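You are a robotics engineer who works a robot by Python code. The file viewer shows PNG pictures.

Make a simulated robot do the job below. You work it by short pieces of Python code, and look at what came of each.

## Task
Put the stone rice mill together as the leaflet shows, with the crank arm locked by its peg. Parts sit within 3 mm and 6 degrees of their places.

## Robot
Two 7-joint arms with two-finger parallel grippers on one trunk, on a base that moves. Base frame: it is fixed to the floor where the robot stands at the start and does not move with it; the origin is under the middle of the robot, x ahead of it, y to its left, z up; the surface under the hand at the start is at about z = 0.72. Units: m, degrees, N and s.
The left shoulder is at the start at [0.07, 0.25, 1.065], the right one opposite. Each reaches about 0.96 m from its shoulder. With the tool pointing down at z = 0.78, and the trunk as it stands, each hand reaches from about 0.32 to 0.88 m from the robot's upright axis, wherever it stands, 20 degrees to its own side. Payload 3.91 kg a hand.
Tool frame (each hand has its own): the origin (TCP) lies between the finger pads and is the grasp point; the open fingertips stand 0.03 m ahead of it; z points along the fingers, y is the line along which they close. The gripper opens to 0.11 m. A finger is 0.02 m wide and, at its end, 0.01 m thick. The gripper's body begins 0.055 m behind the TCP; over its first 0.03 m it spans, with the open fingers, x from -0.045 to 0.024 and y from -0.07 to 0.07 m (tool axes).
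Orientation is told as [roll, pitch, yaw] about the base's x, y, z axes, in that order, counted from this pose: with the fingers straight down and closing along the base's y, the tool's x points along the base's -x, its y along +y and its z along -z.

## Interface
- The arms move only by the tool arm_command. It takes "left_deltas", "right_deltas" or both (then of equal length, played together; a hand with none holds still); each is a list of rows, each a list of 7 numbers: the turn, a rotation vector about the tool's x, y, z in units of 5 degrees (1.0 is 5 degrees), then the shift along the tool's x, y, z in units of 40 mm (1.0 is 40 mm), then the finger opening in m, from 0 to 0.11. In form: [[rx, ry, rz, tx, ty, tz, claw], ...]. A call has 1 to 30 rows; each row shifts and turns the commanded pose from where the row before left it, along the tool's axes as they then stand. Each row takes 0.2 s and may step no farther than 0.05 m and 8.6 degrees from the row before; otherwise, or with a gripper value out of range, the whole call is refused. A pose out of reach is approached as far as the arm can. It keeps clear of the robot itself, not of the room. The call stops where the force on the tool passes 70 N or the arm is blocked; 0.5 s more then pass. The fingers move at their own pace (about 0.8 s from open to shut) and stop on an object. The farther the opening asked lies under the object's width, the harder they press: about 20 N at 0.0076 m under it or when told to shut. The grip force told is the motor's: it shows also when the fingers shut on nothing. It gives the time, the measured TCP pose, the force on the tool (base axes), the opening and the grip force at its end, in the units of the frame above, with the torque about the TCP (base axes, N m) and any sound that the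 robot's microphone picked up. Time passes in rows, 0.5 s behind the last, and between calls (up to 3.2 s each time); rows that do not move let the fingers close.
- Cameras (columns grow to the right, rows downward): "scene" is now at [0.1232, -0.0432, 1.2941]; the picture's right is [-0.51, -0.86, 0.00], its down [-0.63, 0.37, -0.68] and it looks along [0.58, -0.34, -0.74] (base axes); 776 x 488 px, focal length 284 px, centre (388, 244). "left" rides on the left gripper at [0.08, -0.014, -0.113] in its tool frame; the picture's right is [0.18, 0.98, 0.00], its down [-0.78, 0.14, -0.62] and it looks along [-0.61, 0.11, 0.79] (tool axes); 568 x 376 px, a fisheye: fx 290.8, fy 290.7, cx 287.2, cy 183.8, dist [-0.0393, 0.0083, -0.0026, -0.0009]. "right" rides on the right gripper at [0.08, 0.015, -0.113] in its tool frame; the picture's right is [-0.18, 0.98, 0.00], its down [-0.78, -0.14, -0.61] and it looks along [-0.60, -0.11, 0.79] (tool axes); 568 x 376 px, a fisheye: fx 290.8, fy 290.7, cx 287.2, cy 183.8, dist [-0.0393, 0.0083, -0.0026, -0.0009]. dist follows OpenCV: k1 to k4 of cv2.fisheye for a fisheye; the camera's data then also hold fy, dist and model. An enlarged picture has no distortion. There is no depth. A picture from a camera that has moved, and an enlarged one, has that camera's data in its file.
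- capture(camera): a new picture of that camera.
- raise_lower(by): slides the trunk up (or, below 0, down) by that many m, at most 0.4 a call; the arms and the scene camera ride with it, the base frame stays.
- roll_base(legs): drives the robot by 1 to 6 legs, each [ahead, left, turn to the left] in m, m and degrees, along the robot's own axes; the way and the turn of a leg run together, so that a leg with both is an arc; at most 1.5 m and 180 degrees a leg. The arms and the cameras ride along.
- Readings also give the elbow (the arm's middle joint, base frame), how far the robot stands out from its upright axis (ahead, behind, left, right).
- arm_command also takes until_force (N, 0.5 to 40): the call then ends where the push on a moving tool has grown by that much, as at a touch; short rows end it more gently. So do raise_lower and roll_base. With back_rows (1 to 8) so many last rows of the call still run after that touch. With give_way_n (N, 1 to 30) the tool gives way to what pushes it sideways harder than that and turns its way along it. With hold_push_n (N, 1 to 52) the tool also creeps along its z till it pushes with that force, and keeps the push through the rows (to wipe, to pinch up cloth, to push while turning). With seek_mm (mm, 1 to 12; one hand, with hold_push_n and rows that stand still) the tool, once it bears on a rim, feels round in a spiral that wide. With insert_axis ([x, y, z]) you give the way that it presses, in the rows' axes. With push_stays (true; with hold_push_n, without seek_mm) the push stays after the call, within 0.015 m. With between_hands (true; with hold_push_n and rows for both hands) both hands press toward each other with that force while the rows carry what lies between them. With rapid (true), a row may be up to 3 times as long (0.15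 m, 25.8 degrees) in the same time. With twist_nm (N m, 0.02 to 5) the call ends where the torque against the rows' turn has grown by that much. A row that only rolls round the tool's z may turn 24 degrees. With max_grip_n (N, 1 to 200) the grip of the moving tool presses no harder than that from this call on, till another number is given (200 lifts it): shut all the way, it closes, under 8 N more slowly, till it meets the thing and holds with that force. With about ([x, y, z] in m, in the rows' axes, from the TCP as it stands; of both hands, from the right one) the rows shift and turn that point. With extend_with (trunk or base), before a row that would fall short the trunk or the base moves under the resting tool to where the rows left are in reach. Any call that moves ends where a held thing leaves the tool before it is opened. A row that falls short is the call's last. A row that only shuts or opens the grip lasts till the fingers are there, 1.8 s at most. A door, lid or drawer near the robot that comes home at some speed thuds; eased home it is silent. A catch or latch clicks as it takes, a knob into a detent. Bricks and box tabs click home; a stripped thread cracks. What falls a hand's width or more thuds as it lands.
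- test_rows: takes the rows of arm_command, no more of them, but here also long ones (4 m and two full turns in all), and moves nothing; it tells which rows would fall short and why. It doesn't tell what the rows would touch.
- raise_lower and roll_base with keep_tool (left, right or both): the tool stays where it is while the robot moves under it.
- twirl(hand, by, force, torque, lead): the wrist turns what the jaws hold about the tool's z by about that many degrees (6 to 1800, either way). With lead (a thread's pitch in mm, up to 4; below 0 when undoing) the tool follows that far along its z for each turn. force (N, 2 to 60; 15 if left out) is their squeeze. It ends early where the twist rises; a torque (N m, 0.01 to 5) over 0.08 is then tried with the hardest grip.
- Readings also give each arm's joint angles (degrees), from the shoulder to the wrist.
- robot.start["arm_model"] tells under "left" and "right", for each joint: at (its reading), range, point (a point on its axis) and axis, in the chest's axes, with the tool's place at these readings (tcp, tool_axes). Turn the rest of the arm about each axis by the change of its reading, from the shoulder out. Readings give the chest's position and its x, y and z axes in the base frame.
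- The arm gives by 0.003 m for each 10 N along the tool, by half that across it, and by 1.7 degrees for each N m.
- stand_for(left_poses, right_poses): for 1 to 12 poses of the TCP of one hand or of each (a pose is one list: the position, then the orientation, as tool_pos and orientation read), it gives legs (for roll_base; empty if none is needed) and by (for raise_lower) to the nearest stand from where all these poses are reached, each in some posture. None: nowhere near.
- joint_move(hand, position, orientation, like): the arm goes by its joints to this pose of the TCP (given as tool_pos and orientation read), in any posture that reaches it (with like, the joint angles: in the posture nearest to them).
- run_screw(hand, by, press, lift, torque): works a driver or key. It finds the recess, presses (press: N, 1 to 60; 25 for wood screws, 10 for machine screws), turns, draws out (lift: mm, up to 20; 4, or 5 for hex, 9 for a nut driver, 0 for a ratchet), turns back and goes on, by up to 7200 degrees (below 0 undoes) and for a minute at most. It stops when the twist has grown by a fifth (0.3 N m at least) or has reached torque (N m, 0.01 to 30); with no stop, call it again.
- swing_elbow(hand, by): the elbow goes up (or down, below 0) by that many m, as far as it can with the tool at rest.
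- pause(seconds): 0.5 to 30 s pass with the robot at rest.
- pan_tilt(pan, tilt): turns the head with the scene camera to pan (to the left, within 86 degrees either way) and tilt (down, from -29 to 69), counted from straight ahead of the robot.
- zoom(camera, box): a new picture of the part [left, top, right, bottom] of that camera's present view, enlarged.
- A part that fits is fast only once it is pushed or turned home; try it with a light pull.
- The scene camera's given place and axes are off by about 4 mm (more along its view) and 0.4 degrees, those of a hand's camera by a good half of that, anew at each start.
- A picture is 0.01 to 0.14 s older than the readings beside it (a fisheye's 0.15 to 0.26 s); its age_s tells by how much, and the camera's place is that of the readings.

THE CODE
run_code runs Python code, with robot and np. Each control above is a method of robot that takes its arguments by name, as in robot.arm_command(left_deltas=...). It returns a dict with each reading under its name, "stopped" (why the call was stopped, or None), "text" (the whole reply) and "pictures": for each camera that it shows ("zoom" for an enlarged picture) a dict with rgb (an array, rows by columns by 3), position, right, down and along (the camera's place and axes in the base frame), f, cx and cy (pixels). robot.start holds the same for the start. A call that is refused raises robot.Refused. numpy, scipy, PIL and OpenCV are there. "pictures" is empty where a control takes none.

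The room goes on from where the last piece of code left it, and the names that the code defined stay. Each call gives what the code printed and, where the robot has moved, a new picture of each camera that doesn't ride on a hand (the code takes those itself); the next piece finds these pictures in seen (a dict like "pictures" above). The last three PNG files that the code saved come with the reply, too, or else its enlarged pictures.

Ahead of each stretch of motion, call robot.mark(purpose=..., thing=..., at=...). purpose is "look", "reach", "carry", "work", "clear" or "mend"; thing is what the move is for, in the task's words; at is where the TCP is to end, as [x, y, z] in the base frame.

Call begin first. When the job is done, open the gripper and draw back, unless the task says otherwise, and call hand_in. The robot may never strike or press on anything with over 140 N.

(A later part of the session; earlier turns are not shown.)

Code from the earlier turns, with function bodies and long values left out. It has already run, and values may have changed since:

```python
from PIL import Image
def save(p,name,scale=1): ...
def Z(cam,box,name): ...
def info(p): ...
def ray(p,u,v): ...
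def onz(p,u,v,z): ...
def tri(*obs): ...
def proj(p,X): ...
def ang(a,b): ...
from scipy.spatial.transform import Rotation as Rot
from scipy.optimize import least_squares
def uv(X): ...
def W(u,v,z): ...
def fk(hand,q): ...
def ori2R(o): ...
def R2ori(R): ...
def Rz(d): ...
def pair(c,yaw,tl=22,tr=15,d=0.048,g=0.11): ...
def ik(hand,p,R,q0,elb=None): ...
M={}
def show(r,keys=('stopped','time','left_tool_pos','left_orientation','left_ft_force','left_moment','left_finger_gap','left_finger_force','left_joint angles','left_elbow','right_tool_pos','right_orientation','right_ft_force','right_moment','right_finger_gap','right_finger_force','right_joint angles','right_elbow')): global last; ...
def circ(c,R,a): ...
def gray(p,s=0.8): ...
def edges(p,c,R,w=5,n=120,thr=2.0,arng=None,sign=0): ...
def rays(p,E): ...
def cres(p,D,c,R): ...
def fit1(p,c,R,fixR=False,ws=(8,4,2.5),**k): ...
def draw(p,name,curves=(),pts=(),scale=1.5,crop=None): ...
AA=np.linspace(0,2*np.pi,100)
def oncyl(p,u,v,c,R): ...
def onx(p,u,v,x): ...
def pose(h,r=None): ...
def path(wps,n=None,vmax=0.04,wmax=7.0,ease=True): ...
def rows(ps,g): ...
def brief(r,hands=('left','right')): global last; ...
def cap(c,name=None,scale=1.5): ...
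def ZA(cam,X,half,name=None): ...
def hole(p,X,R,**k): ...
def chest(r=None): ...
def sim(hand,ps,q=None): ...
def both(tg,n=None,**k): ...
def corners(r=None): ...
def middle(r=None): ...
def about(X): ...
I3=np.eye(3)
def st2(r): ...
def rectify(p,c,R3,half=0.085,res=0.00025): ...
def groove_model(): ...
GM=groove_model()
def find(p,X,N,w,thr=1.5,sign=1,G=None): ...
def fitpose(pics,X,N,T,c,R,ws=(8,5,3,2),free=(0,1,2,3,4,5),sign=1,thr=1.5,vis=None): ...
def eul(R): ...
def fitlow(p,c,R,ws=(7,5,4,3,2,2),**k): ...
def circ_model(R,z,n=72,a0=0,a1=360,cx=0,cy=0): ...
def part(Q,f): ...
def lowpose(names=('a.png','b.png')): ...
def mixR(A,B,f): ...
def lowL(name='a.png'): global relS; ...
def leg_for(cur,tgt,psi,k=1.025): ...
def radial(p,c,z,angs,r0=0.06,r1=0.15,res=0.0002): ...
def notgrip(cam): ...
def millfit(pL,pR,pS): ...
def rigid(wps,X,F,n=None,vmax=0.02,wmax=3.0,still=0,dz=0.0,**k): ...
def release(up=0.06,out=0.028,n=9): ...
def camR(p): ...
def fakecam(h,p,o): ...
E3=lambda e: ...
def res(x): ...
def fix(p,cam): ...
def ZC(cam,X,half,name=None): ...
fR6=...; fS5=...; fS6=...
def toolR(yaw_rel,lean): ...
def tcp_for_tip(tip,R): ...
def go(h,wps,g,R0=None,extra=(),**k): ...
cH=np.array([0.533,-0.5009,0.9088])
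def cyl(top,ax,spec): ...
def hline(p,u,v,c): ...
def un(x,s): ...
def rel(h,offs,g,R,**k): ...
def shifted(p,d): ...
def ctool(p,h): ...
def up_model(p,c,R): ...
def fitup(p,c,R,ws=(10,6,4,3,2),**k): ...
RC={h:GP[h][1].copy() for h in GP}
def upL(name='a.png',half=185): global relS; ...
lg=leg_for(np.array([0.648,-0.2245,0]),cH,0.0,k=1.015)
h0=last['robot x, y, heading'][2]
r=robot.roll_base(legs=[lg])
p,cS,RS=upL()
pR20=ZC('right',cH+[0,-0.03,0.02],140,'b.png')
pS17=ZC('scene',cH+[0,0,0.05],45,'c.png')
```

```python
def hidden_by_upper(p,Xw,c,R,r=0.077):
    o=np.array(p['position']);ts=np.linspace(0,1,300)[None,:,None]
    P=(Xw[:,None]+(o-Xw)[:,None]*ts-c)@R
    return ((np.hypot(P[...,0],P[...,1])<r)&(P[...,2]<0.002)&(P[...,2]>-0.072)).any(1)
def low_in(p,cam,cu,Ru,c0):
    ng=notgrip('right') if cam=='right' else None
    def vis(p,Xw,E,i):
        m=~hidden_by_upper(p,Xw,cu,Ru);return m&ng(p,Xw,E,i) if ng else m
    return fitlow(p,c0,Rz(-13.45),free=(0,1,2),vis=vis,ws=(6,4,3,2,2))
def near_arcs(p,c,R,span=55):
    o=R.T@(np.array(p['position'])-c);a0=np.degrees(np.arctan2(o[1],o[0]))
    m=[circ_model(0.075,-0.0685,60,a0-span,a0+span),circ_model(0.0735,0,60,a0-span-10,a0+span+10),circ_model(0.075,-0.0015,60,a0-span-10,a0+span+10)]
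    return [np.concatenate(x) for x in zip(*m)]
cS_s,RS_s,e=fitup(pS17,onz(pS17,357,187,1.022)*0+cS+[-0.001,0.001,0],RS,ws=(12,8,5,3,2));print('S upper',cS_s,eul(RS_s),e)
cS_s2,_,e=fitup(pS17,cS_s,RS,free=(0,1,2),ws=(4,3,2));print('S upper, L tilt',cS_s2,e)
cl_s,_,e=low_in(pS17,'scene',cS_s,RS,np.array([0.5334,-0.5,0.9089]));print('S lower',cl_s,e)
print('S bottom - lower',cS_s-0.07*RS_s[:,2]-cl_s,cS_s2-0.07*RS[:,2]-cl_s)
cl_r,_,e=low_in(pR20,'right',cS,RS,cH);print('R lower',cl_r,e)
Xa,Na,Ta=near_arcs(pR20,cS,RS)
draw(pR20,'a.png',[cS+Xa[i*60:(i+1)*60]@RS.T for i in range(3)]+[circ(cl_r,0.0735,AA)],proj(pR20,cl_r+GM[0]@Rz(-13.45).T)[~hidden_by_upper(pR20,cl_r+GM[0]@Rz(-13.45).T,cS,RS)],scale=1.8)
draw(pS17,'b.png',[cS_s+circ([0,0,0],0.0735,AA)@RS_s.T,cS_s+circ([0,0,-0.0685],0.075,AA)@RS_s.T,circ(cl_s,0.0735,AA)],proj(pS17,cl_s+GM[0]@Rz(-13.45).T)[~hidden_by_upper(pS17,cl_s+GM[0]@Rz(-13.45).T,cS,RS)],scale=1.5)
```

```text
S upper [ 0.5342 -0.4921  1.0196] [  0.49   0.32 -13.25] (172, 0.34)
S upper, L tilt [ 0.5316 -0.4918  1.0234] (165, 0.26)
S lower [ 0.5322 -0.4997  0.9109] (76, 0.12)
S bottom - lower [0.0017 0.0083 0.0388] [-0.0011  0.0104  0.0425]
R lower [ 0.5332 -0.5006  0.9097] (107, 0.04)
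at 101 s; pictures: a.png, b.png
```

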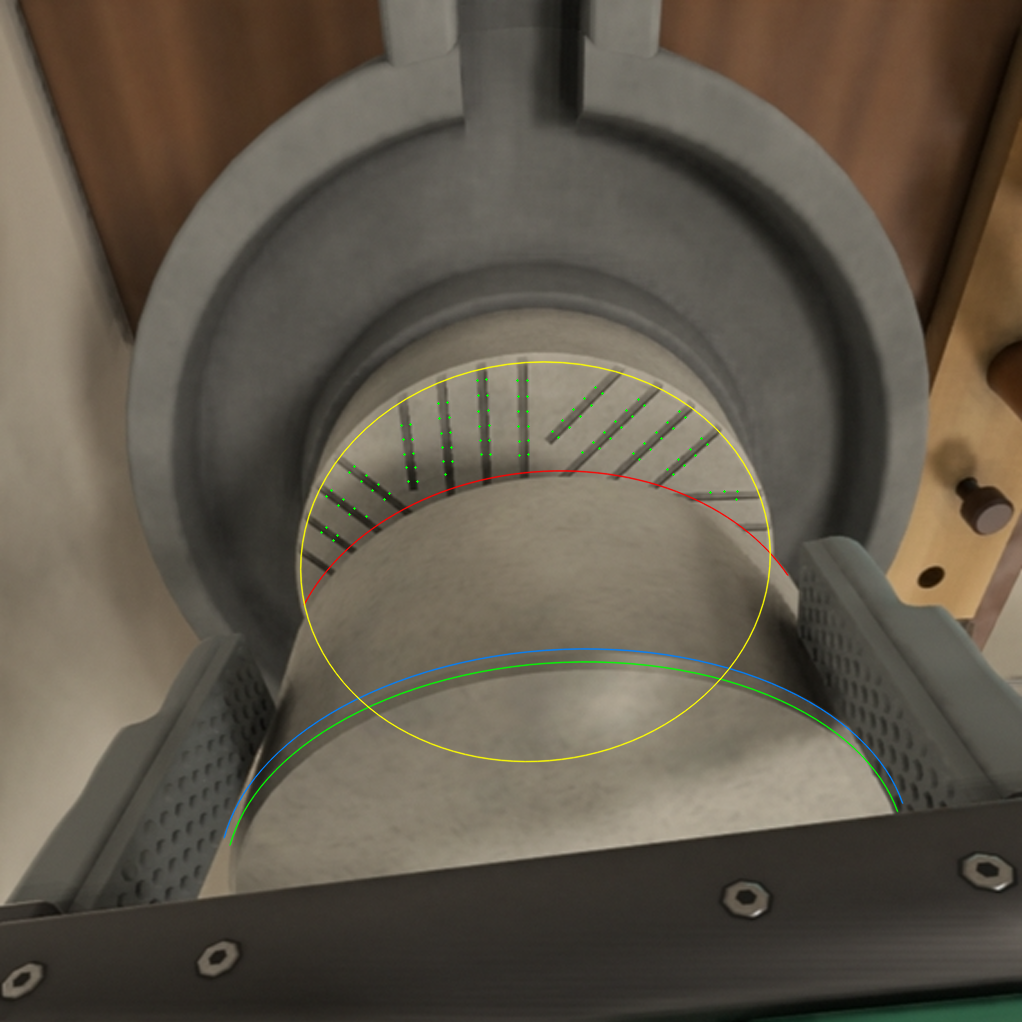

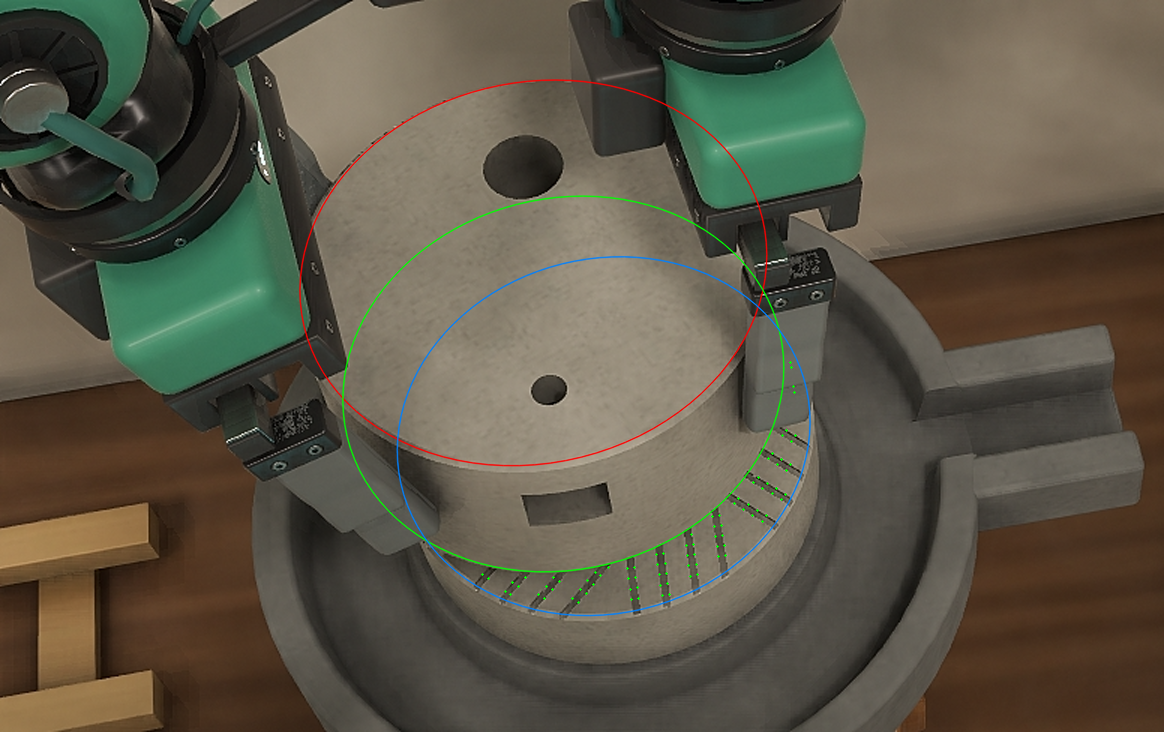

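```python
def fitmulti(items,c,R,ws=(8,5,3,2,2),free=(0,1,2,3,4,5)):
    c=np.array(c,float);free=list(free);Gs=[gray(it[0],0.7) for it in items]
    for w in ws:
        ob=[]
        for (p,X,N,T,sg,wt),G in zip(items,Gs):
            i,E,n=find(p,c+X@R.T,np.c_[N@R.T,T@R.T],w,1.0,sg,G);ob.append((p,X[i],E,n,wt))
        def un_(x):
            y=np.zeros(6);y[free]=x;return c+y[:3]*1e-3,Rot.from_rotvec(np.radians(y[3:])).as_matrix()@R
        def f(x):
            c2,R2=un_(x);return np.concatenate([wt*np.sum((proj(p,c2+X@R2.T)-E)*n,1) for p,X,E,n,wt in ob])
        s=least_squares(f,np.zeros(len(free)),loss='cauchy',f_scale=max(0.4,w/4));c,R=un_(s.x)
    return c,R,(len(s.fun),round(float(np.median(abs(s.fun))),2))
def updown(pR,pS,c,R,names=('a.png','b.png'),cl=None):
    if cl is None: cl=(low_in(pR,'right',c,R,cH)[0],low_in(pS,'scene',c,R,cH)[0])
    print('lower R,S',*cl);qR,qS=shifted(pR,cH-cl[0]),shifted(pS,cH-cl[1])
    XR,NR,TR=near_arcs(qR,c,R,45);XS,NS,TS,sS=up_model(qS,c,R);b=[x[:60] for x in near_arcs(qS,c,R,40)]
    sR=np.r_[np.zeros(60),-np.ones(120)]
    items=[(qR,XR,NR,TR,sR,1.0),(qS,np.r_[XS,b[0]],np.r_[NS,b[1]],np.r_[TS,b[2]],np.r_[sS,np.zeros(60)],1.0)]
    c,R,e=fitmulti(items,c,R,ws=(7,5,3,2,2));print('joint',c,eul(R),e,'bottom-lower',c-0.07*R[:,2]-cH)
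    for q,nm in zip((qR,qS),names): draw(q,nm,[c+circ([0,0,0],0.0735,AA)@R.T,c+circ([0,0,-0.0685],0.075,AA)@R.T,circ(cH,0.0735,AA)],scale=1.6)
    return c,R
cJ,RJ=updown(pR20,pS17,cS+[-0.0005,0.001,-0.001],E3([1.2,0.6,-13.2]))
```

```text
lower R,S [ 0.5332 -0.5006  0.9098] [ 0.5321 -0.4997  0.9111]
joint [ 0.5326 -0.4914  1.0222] [  1.37   1.22 -15.67] (280, 0.52) bottom-lower [-0.0014  0.0115  0.0435]
at 101 s; pictures: a.png, b.png
```

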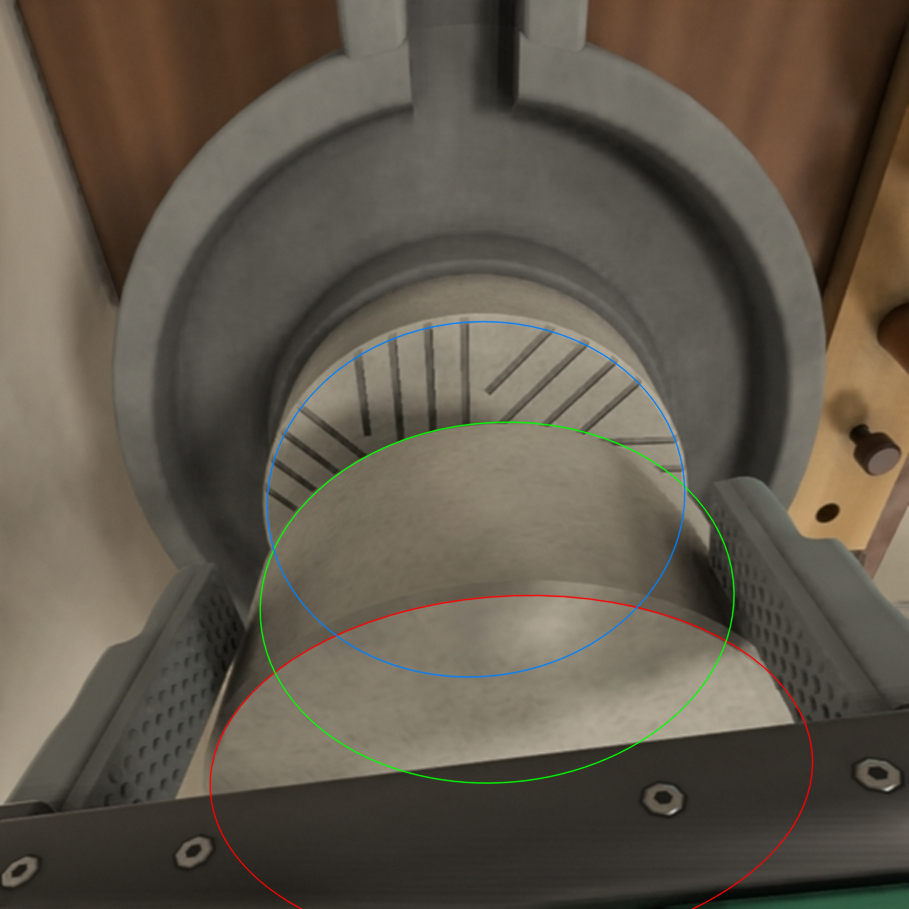

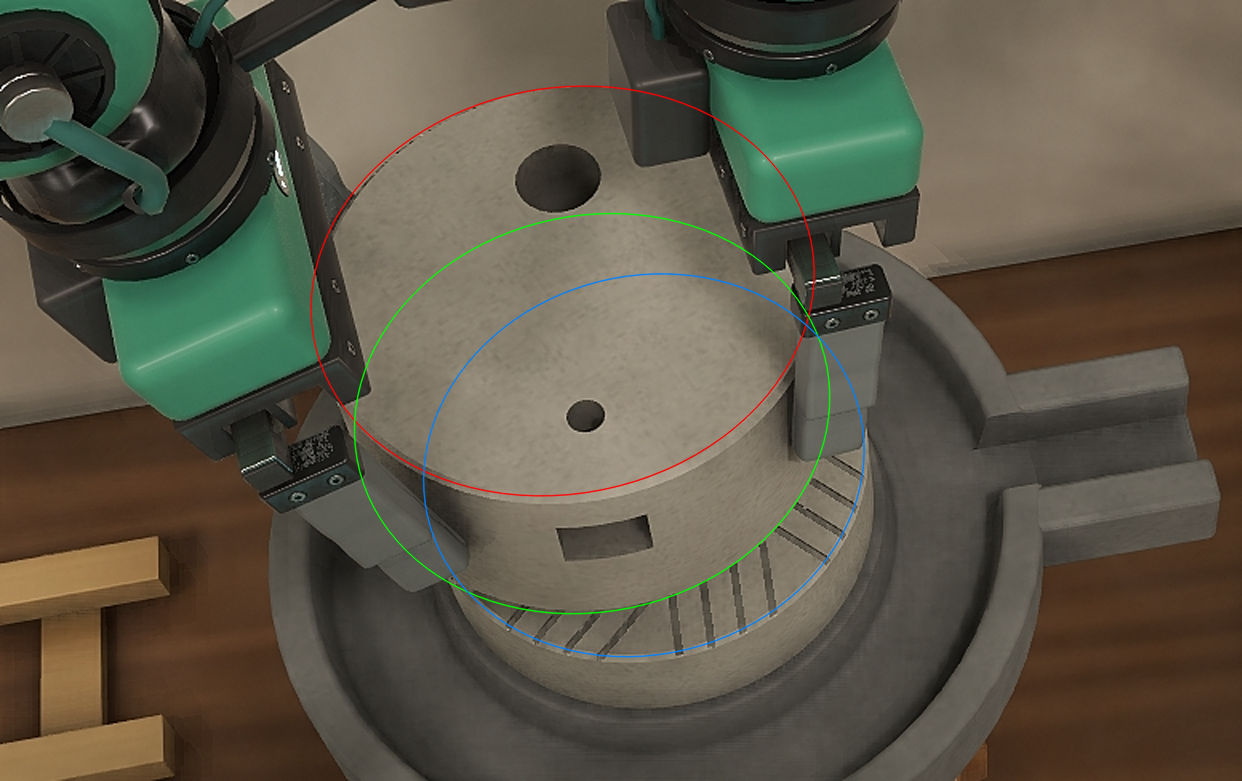

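```python
robot.mark(purpose='carry',thing='upper stone onto the pivot pin',at=(pose('right')[0]+[0,-0.0093,-0.043]).tolist())
Qp=Rot.from_rotvec(np.radians(-0.6)*(Rz(-13)@[0,1,0])).as_matrix()
r=rigid([([-0.0004,-0.0093,-0.012],Qp)],middle(),52,vmax=0.004,dz=-0.0007,still=2);st2(r)
p,cS,RS=upL('c.png')
pR20=ZC('right',cH+[0,-0.03,0.03],140);pS17=ZC('scene',cH+[0,0,0.05],40)
cS_s,RS_s,e=fitup(pS17,cS,RS,ws=(12,8,5,3,2));print('S upper',cS_s,eul(RS_s),e)
cJ,RJ=updown(pR20,pS17,cS_s,RS)
```

```text
stopped: None t 103.3 {'left_mean force': [6.28, 51.5, -16.05], 'right_mean force': [-6.4, -51.13, -14.4], "left joints allow a turn about the tool's z of": [160.0, -230.0], "right joints allow a turn about the tool's z of": [240.0, -140.0]}
left uv [ 0.6212 -0.3032  1.0049] xyz [0.5386, -0.4333, 1.0049] ori [0.0, 13.6, 85.4] F [6.2, 51.5, -17.1] M [1.67, -0.12, -0.16] gap 0.1103 0.3 
   q [65.3, 39.7, -92.6, 103.0, -110.4, 63.5, -12.9] elb [0.4646 0.0702 1.2832]
right uv [ 0.6379 -0.4315  1.0078] xyz [0.5264, -0.5621, 1.0078] ori [0.3, -6.6, 85.3] F [-6.0, -51.8, -13.4] M [-1.69, 0.1, 0.45] gap 0.1102 0.4 
   q [64.4, 18.8, -87.6, 87.6, 69.5, -77.6, -32.5] elb [ 0.4723 -0.7821  1.2541]
middle [ 0.5323 -0.4994  0.9786] [ 0.6297 -0.369   0.9786] sumF [  0.2  -0.3 -30.5] sep 0.09923269789355844
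stone [ 0.5325 -0.5003  1.0093] [ 0.6301 -0.3699  1.0093] [  0.79   0.33 -13.15] (182, 0.2) left contact below top 0.0316 rel [ 0.0655 -0.0002  0.0116]
S upper [ 0.5337 -0.4998  1.0076] [ -0.8   -0.32 -13.27] (169, 0.33)
lower R,S [ 0.5323 -0.5005  0.9097] [ 0.5322 -0.4998  0.9107]
joint [ 0.5316 -0.5005  1.0107] [  0.79  -0.47 -13.29] (341, 0.25) bottom-lower [-0.0006  0.0012  0.0319]
at 103 s; pictures: scene, c.png, a.png, b.png
```

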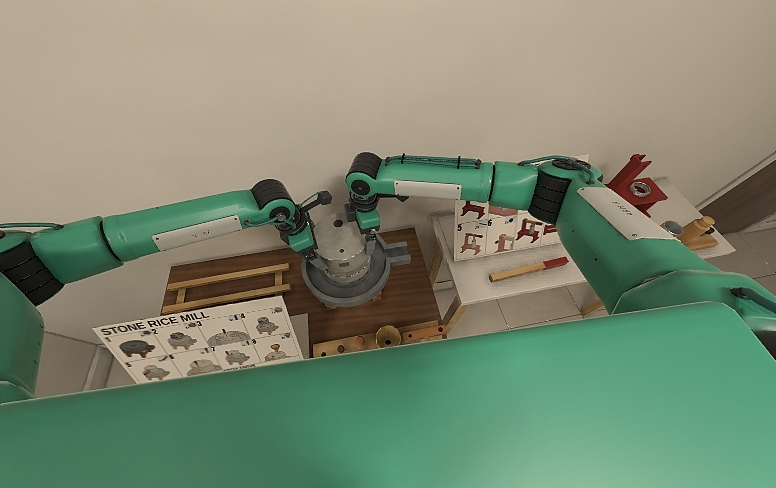

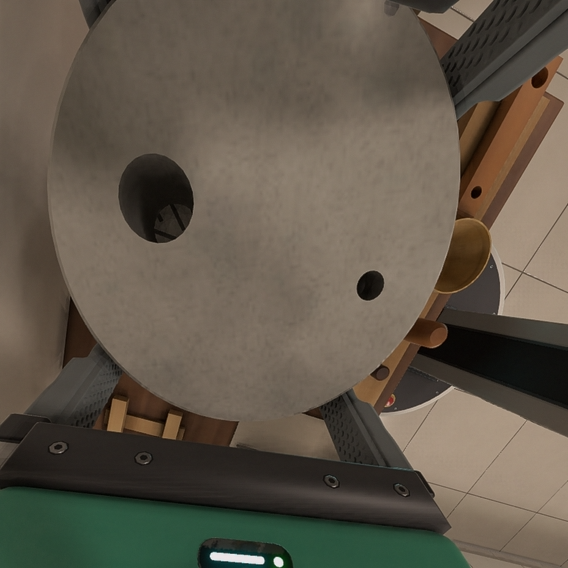

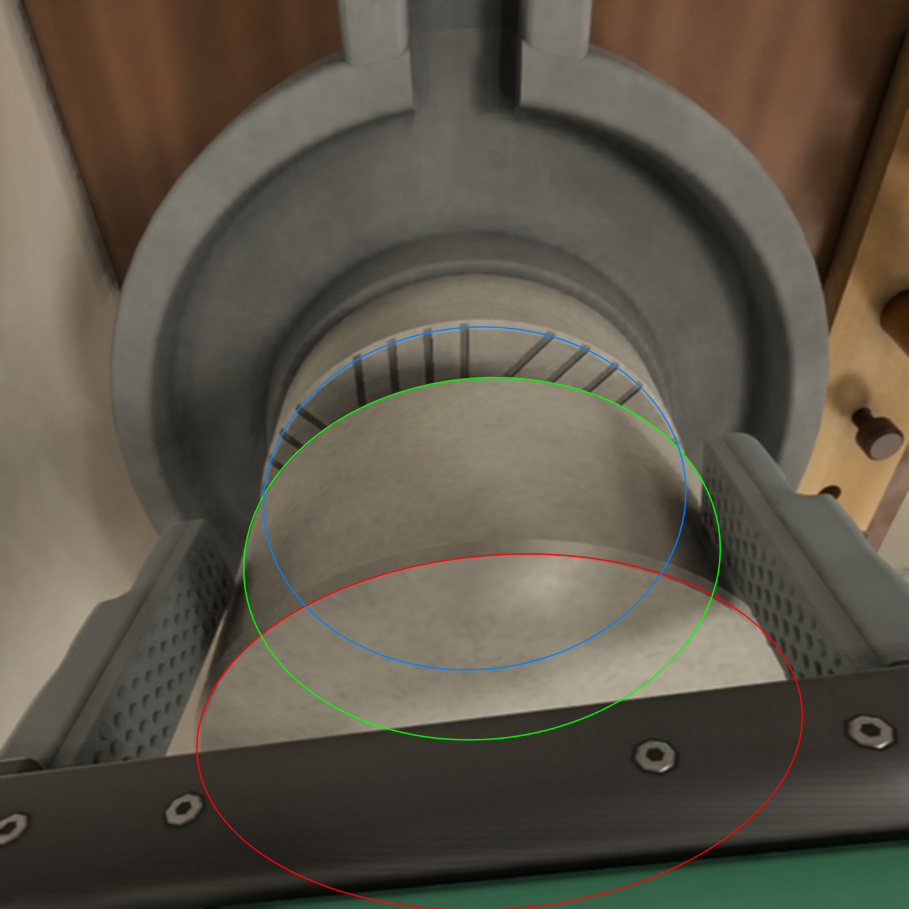

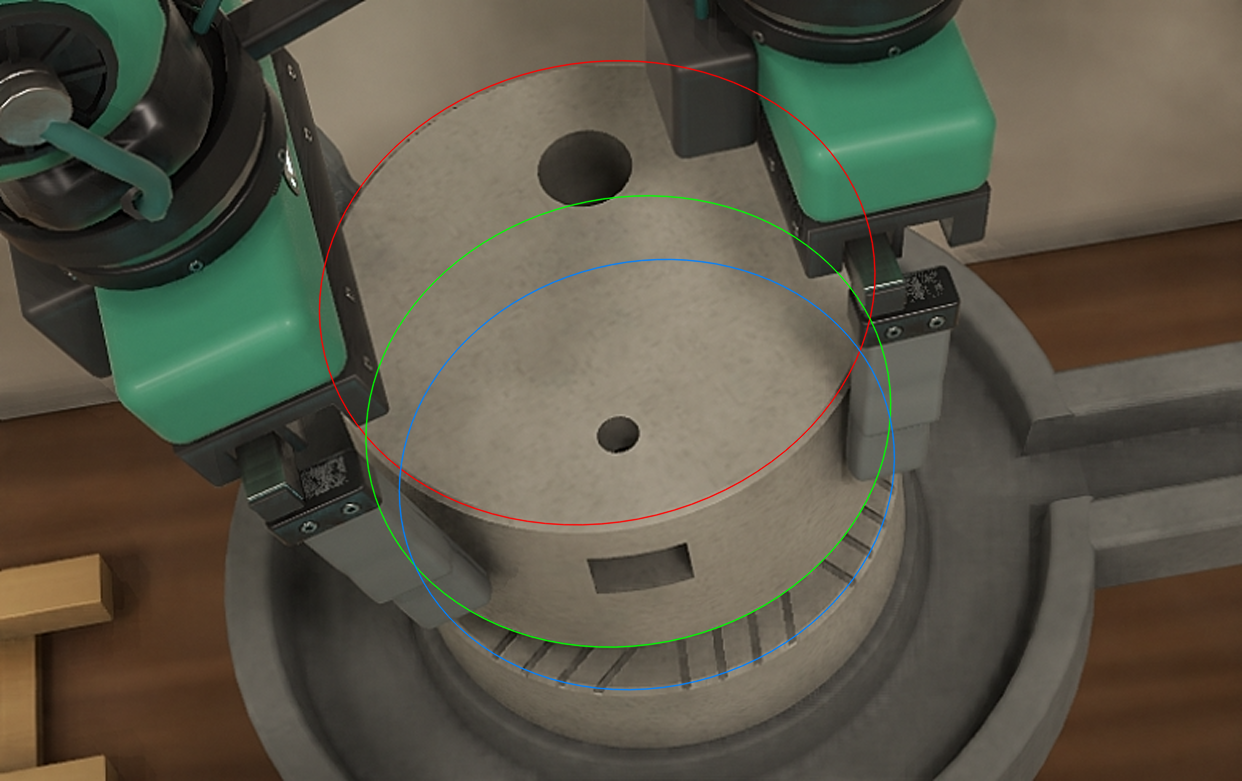

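```python
r=rigid([([0.0003,-0.001,-0.003],I3),([0.0003,-0.001,-0.015],I3)],middle(),52,vmax=0.003,still=1);st2(r)
p,cS,RS=upL('a.png')
```

```text
stopped: None t 105.5 {"left joints allow a turn about the tool's z of": [160.0, -230.0], "right joints allow a turn about the tool's z of": [240.0, -140.0]}
left uv [ 0.6212 -0.305   0.9888] xyz [0.5382, -0.435, 0.9888] ori [0.0, 13.5, 85.5] F [6.6, 51.8, -16.6] M [1.67, -0.1, -0.16] gap 0.1103 0.3 
   q [64.1, 39.0, -93.0, 101.5, -111.4, 62.4, -13.2] elb [0.4653 0.0656 1.2761]
right uv [ 0.6402 -0.432   0.9932] xyz [0.5286, -0.5631, 0.9932] ori [0.3, -6.6, 85.4] F [-7.3, -52.8, -13.8] M [-1.66, 0.09, 0.57] gap 0.1102 0.7 
   q [63.3, 18.5, -88.1, 86.2, 68.6, -76.4, -33.4] elb [ 0.4682 -0.7814  1.246 ]
middle [ 0.5332 -0.5007  0.9633] [ 0.6309 -0.3701  0.9633] sumF [ -0.7  -1.  -30.4] sep 0.09838379147815311
stone [ 0.5335 -0.5004  0.9957] [ 0.6311 -0.3698  0.9957] [  0.63   0.16 -13.07] (175, 0.19) left contact below top 0.0316 rel [ 0.0653 -0.0006  0.0114]
at 106 s; pictures: scene, a.png
```

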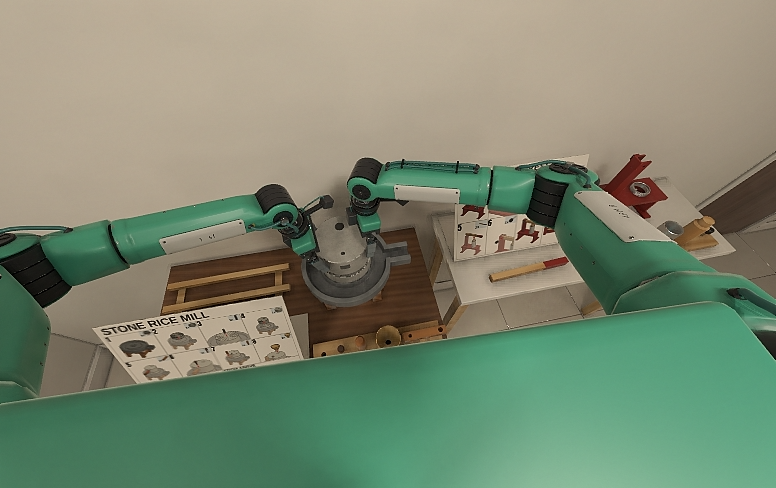

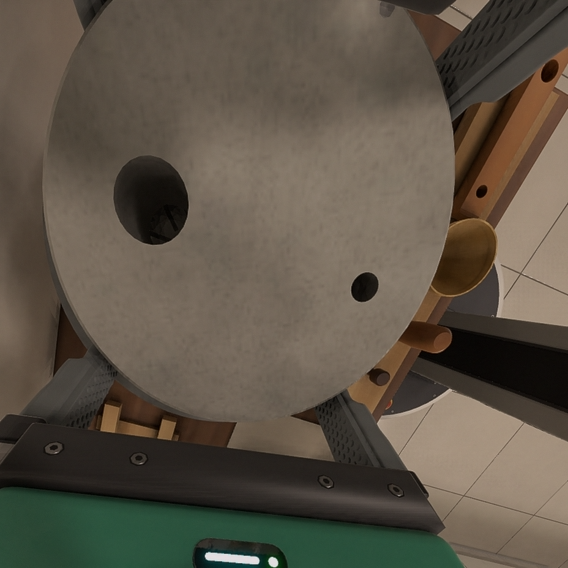

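```python
r=rigid([([0,0,-0.025],I3)],middle(),52,vmax=0.0035,still=1);st2(r)
p,cS,RS=upL('a.png');pR20=ZC('right',cH+[0,-0.03,0.02],130,'b.png');pS17=ZC('scene',cH+[0,0,0.04],40,'c.png')
```

```text
stopped: None t 108.1 {"left joints allow a turn about the tool's z of": [160.0, -230.0], "right joints allow a turn about the tool's z of": [240.0, -140.0]}
left uv [ 0.6206 -0.3043  0.9718] xyz [0.5378, -0.4342, 0.9718] ori [0.2, 14.1, 85.5] F [6.5, 52.8, 3.1] M [1.38, 0.08, -0.12] gap 0.1103 0.1 
   q [62.5, 38.4, -93.0, 99.0, -111.5, 60.4, -15.0] elb [0.4608 0.0642 1.2659]
right uv [ 0.64   -0.4331  0.9775] xyz [0.5282, -0.5641, 0.9775] ori [0.4, -7.0, 85.4] F [-4.3, -50.0, 4.2] M [-1.44, 0.46, 0.42] gap 0.1102 0.1 
   q [62.0, 17.9, -88.1, 83.8, 68.3, -75.0, -35.0] elb [ 0.4698 -0.7756  1.2399]
middle [ 0.5327 -0.5008  0.947 ] [ 0.6304 -0.3704  0.947 ] sumF [2.2 2.8 7.3] sep 0.09973783602370707
stone [ 0.5328 -0.5014  0.9787] [ 0.6306 -0.3709  0.9787] [  0.06   0.33 -13.23] (180, 0.22) left contact below top 0.0315 rel [ 0.0657 -0.0004  0.0117]
at 108 s; pictures: scene, a.png, b.png, c.png
```

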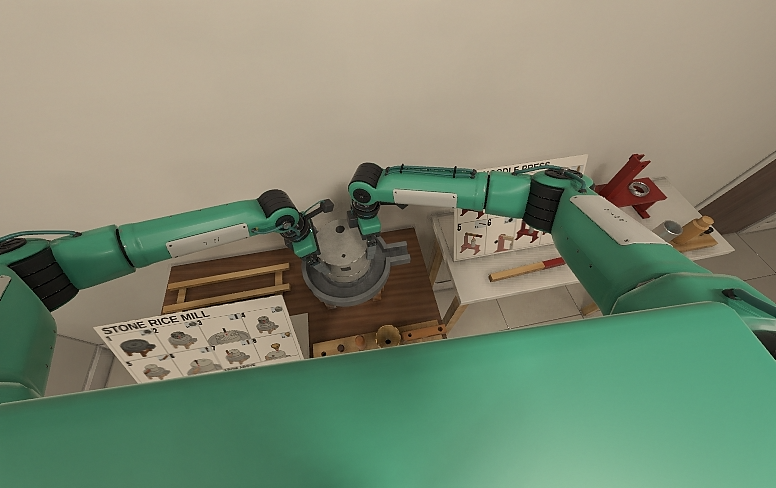

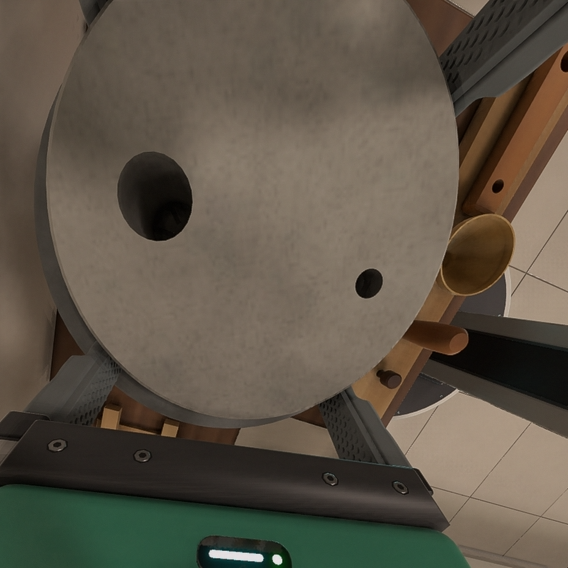

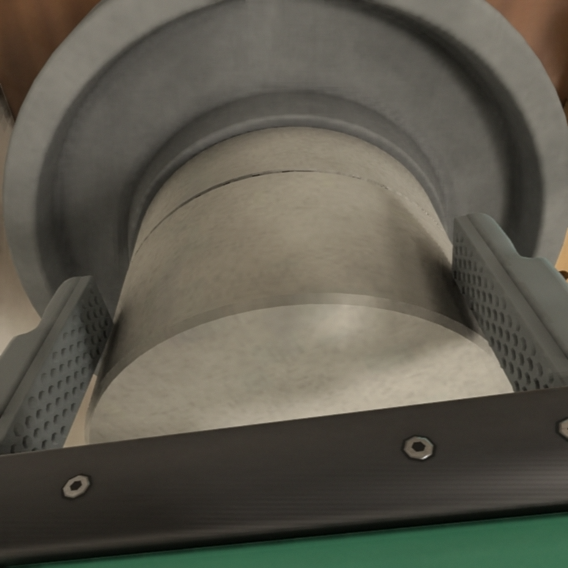

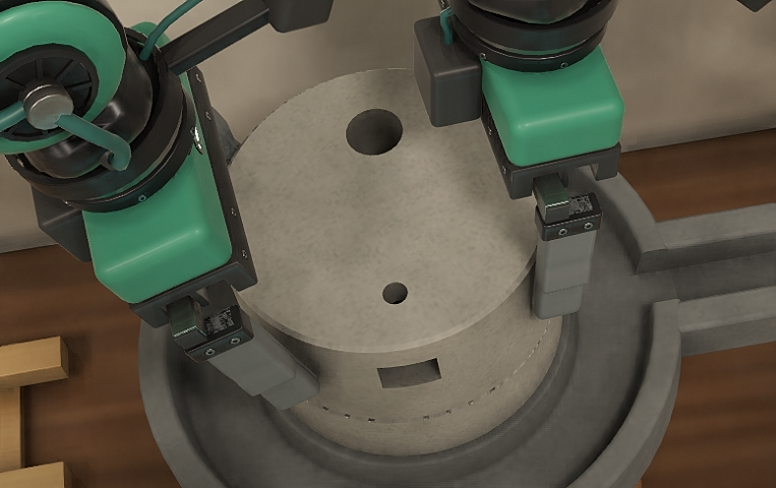

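```python
cUs=np.array([0.5328,-0.5008,0.9788]);
robot.mark(purpose='clear',thing='upper stone',at=(pose('right')[0]+[0,-0.016,0.06]).tolist())
r=release(up=0.06,out=0.030);st2(r)
p,cS,RS=upL('a.png',150)
for n,ob in [('arm in',[(fR6,298,108),(fS6,706,135)]),('arm out',[(fR6,73,90),(fS5,689,123)]),('c1',[(fR6,38,128),(fS5,698,100)]),('c2',[(fR6,22,47),(fS5,733,132)])]:
    X,e=tri(*ob);M[n]=X;print(n,X,uv(X),e)
pS18=ZC('scene',cUs+W(-0.05,0,-0.02),22,'b.png');pS19=ZC('scene',cUs,40)
c,R,e=fitup(pS19,cUs,Rz(-13.2),free=(0,1,2,5));print(c,eul(R),e);cUsS,RUsS=c,R
Image.fromarray(rectify(fR6,(M['arm in']+M['arm out'])/2,Rz(-12.8),half=0.08,res=0.00016)).save('c.png')
```

```text
stopped: None t 110.2 {"left joints allow a turn about the tool's z of": [160.0, -230.0], "right joints allow a turn about the tool's z of": [240.0, -140.0]}
left uv [ 0.614  -0.2894  1.0349] xyz [0.5346, -0.4182, 1.0349] ori [-0.5, 18.2, 84.8] F [-0.1, 0.9, -0.2] M [0.0, 0.01, -0.02] gap 0.11 0.0 
   q [65.2, 44.5, -89.5, 107.2, -107.9, 61.6, -15.6] elb [0.4488 0.0999 1.2949]
right uv [ 0.6399 -0.4467  1.0386] xyz [0.525, -0.5774, 1.0386] ori [-0.4, -11.1, 85.6] F [-0.5, -0.5, -0.2] M [-0.04, 0.01, 0.02] gap 0.11 0.1 
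   q [64.4, 22.8, -83.8, 91.1, 72.3, -77.0, -34.8] elb [ 0.4634 -0.8082  1.259 ]
middle [ 0.5298 -0.4994  1.0103] [ 0.6273 -0.3697  1.0103] sumF [-0.6  0.4 -0.4] sep 0.1250499373591239
stone [ 0.5325 -0.4862  1.0411] [ 0.627  -0.3561  1.0411] [  0.53  14.42 -18.79] (48, 0.49) left contact below top 0.0333 rel [ 0.0655 -0.0037  0.0165]
arm in [ 0.274 -0.594  0.76 ] [ 0.3988 -0.5185  0.76  ] [0.0004, 0.0004]
arm out [ 0.2522 -0.6858  0.7599] [ 0.3979 -0.6129  0.7599] [0.0, 0.0]
c1 [ 0.26   -0.7071  0.758 ] [ 0.4102 -0.632   0.758 ] [0.0001, 0.0001]
c2 [ 0.2368 -0.7005  0.7595] [ 0.3861 -0.6306  0.7595] [0.0001, 0.0001]
[ 0.5335 -0.5008  0.978 ] [  0.    0.  -13.2] (211, 0.26)
at 110 s; pictures: scene, a.png, b.png, c.png
```

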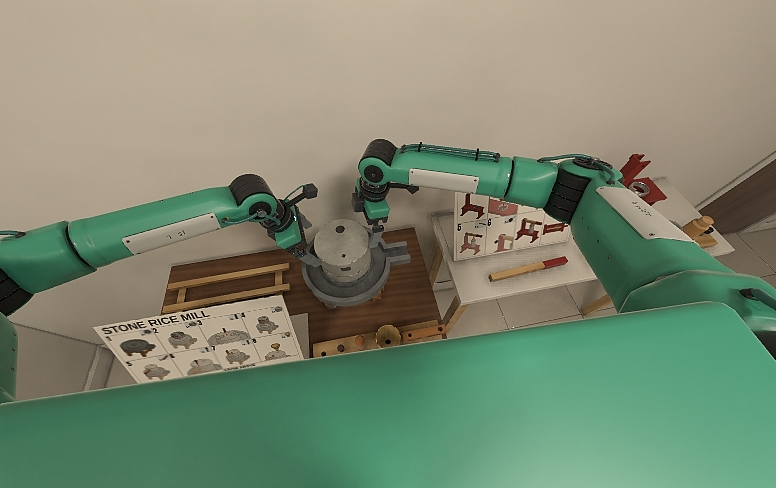

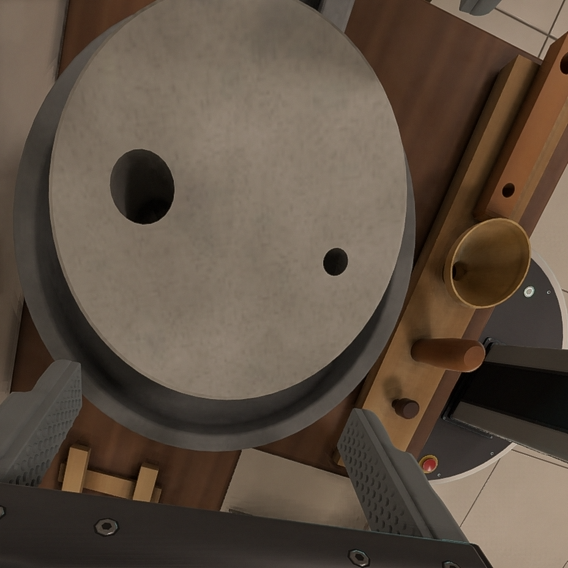

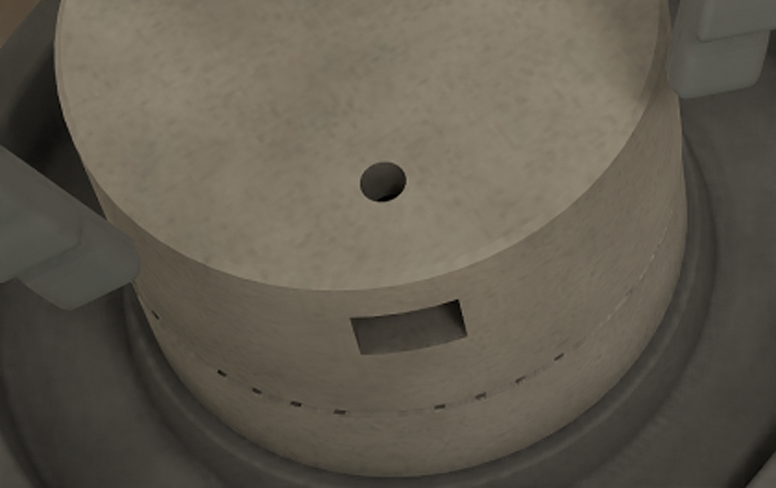

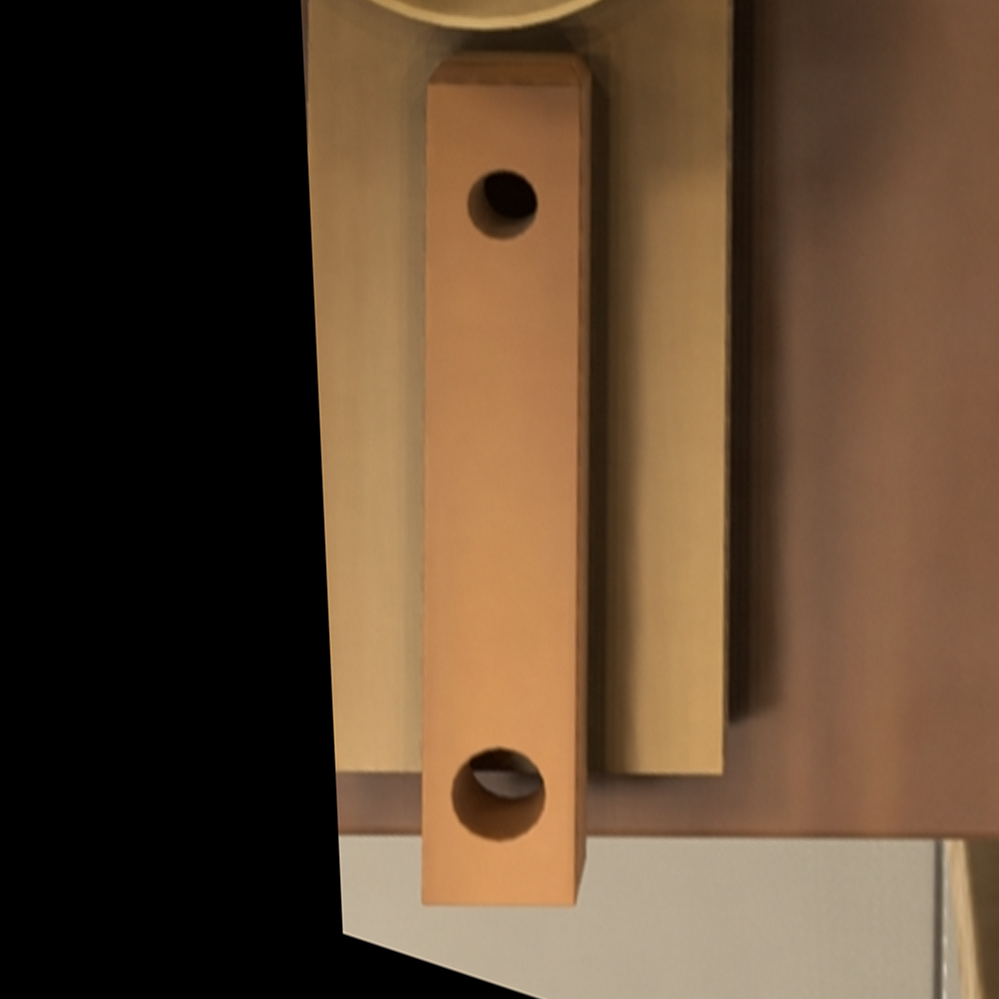

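```python
for px in [(351,318),(459,299),(467,336),(361,354)]: print(RUsS.T@(oncyl(pS18,*px,cUsS,0.075)-cUsS))
Ra=toolR(89.6,30);aDir=M['arm in']-M['arm out'];aDir[2]=0;aDir/=np.linalg.norm(aDir);print('arm yaw',ang(M['arm out'],M['arm in']))
tipA=M['arm in']-0.052*aDir;tipA[2]=0.7495;Pa=tcp_for_tip(tipA,Ra);hov=Pa+[0,0,0.05]
pr,Rr=pose('right')
b=path([(pr,Rr),(W(0.56,-0.53,1.03),mixR(Rr,Ra,0.35)),(hov+W(0.015,0,0.075),mixR(Rr,Ra,0.9)),(hov,Ra)])
print(np.array([uv(x[0]) for x in b]))
pl,Rl=pose('left');a=path([(pl,Rl),(W(0.60,-0.15,1.07),Rl)],n=7);a=a+[a[-1]]*(len(b)-len(a))
g=np.interp(np.arange(len(b)-1),[0,3,9],[0.11,0.11,0.046])
d=dict(left_deltas=rows(a,0.11),right_deltas=rows(b,g));print(robot.test_rows(**d)['text'])
Ri=toolR(-0.4,30);uD=Rz(-13.2)@np.array([1.,0,0])
Pi=Pa-M['arm in'];Pi=Rz(-90)@Pi+cUs-0.048*uD+[0,0,-0.0145];pre=Pi-0.06*uD
full=b+path([(hov,Ra),(Pa,Ra)])[1:]+path([(Pa,Ra),(Pa+[0,0,0.12],mixR(Ra,Ri,0.1)),(pre-0.03*uD+[0,0,0.0],mixR(Ra,Ri,0.95)),(pre,Ri),(Pi,Ri)])[1:]
o=sim('right',full)
for i in (len(b)-1,len(b)+3,len(b)+10,len(b)+15,-5,-1): print(uv(full[i][0]),np.round(o[i][0]),o[i][1])
```

```text
[-0.0739  0.0126 -0.0165]
[-0.0738 -0.0131 -0.0164]
[-0.0739 -0.0129 -0.0359]
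[-0.0739  0.0129 -0.0358]
arm yaw 76.65358660037889
[[ 0.6399 -0.4467  1.0386]
 [ 0.6324 -0.4565  1.0385]
 [ 0.6174 -0.4758  1.0377]
 [ 0.5936 -0.5036  1.0352]
 [ 0.5657 -0.5269  1.0309]
 [ 0.5337 -0.5421  1.0215]
 [ 0.5036 -0.5545  1.0046]
 [ 0.4757 -0.5651  0.9832]
 [ 0.4503 -0.5741  0.9583]
 [ 0.4282 -0.5813  0.93  ]
 [ 0.4122 -0.5858  0.8973]
 [ 0.4028 -0.5868  0.8619]
 [ 0.3992 -0.5862  0.8377]
 [ 0.3982 -0.5855  0.8255]]
every row is in reach
[ 0.3982 -0.5855  0.8255] [ 32.  51. -90. 104.  60. -34. -41.] [ 0.255  -0.956   1.1928]
[ 0.3982 -0.5855  0.7755] [ 30.  47. -91.  95.  63. -29. -46.] [ 0.2601 -0.9361  1.1705]
[ 0.3942 -0.5387  0.9385] [ 21.  52. -75. 126.  28. -51.  10.] [ 0.2125 -0.9585  1.1778]
[ 0.3968 -0.4203  0.9718] [ 10.  25. -69. 127.  -2. -83.  43.] [ 0.1969 -0.8078  1.0572]
[ 0.418  -0.3721  0.9795] [  8.  11. -68. 119. -13. -95.  55.] [ 0.1928 -0.7117  1.0284]
[ 0.5155 -0.3694  0.9797] [ 15.   5. -60. 108. -10. -94.  56.] [ 0.2429 -0.675   1.0351]
at 110 s; pictures: scene
```

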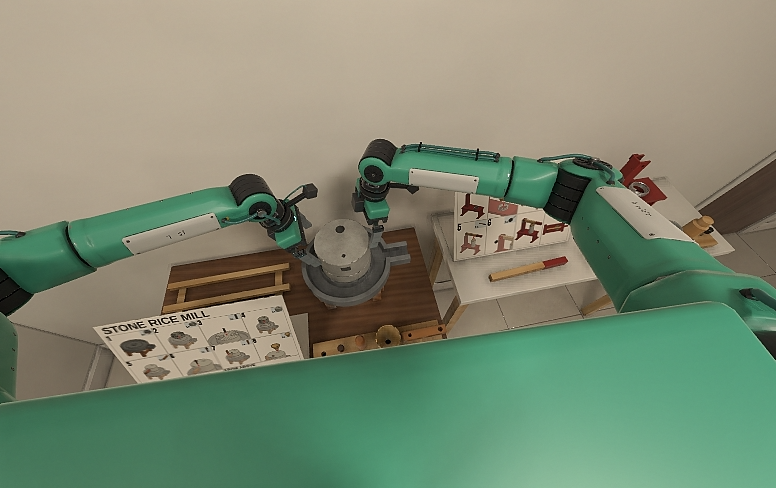

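```python
robot.mark(purpose='reach',thing='crank arm',at=Pa.tolist())
r=robot.arm_command(**d);brief(r);print(pose('right')[0]-hov)
pR21=ZC('right',tipA+[0,0,0.01],130,'a.png')
def armlines(c,R,w=0.012,h=0.018):
    """c: inner hole centre on the top face; R: x toward the inner end"""
    q=lambda P:c+np.array(P)@R.T
    return [q([[0.0188,w,0],[-0.1125,w,0],[-0.1125,-w,0],[0.0188,-w,0],[0.0188,w,0]]),q(circ([0,0,0],0.0055,AA)),q(circ([-0.0945,0,0],0.0075,AA)),q([[-0.1125,w,0],[-0.1125,w,-h],[-0.1125,-w,-h],[-0.1125,-w,0]])]
draw(pR21,'a.png',armlines(M['arm in'],Rz(76.65)),scale=1.8)
```

```text
stopped: None t 113.2 {"left joints allow a turn about the tool's z of": [140.0, -200.0], "right joints allow a turn about the tool's z of": [270.0, -220.0]}
left uv [ 0.5993 -0.1503  1.0707] xyz [0.5511, -0.2793, 1.0707] ori [-0.4, 18.1, 84.8] F [1.1, 0.2, -0.8] M [0.02, 0.0, -0.05] gap 0.11 0.0 
   q [66.6, 63.9, -87.8, 112.7, -97.8, 60.8, -31.6] elb [0.3577 0.1891 1.3439]
right uv [ 0.3975 -0.5859  0.8265] xyz [0.2578, -0.6594, 0.8265] ori [0.0, -29.8, 77.0] F [-1.4, -0.4, 0.3] M [0.04, 0.01, -0.02] gap 0.0463 0.1 
   q [31.4, 51.2, -89.6, 104.7, 58.7, -34.0, -39.7] elb [ 0.2503 -0.9553  1.1915]
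[-0.0008 -0.0002  0.001 ]
at 113 s; pictures: scene, a.png
```

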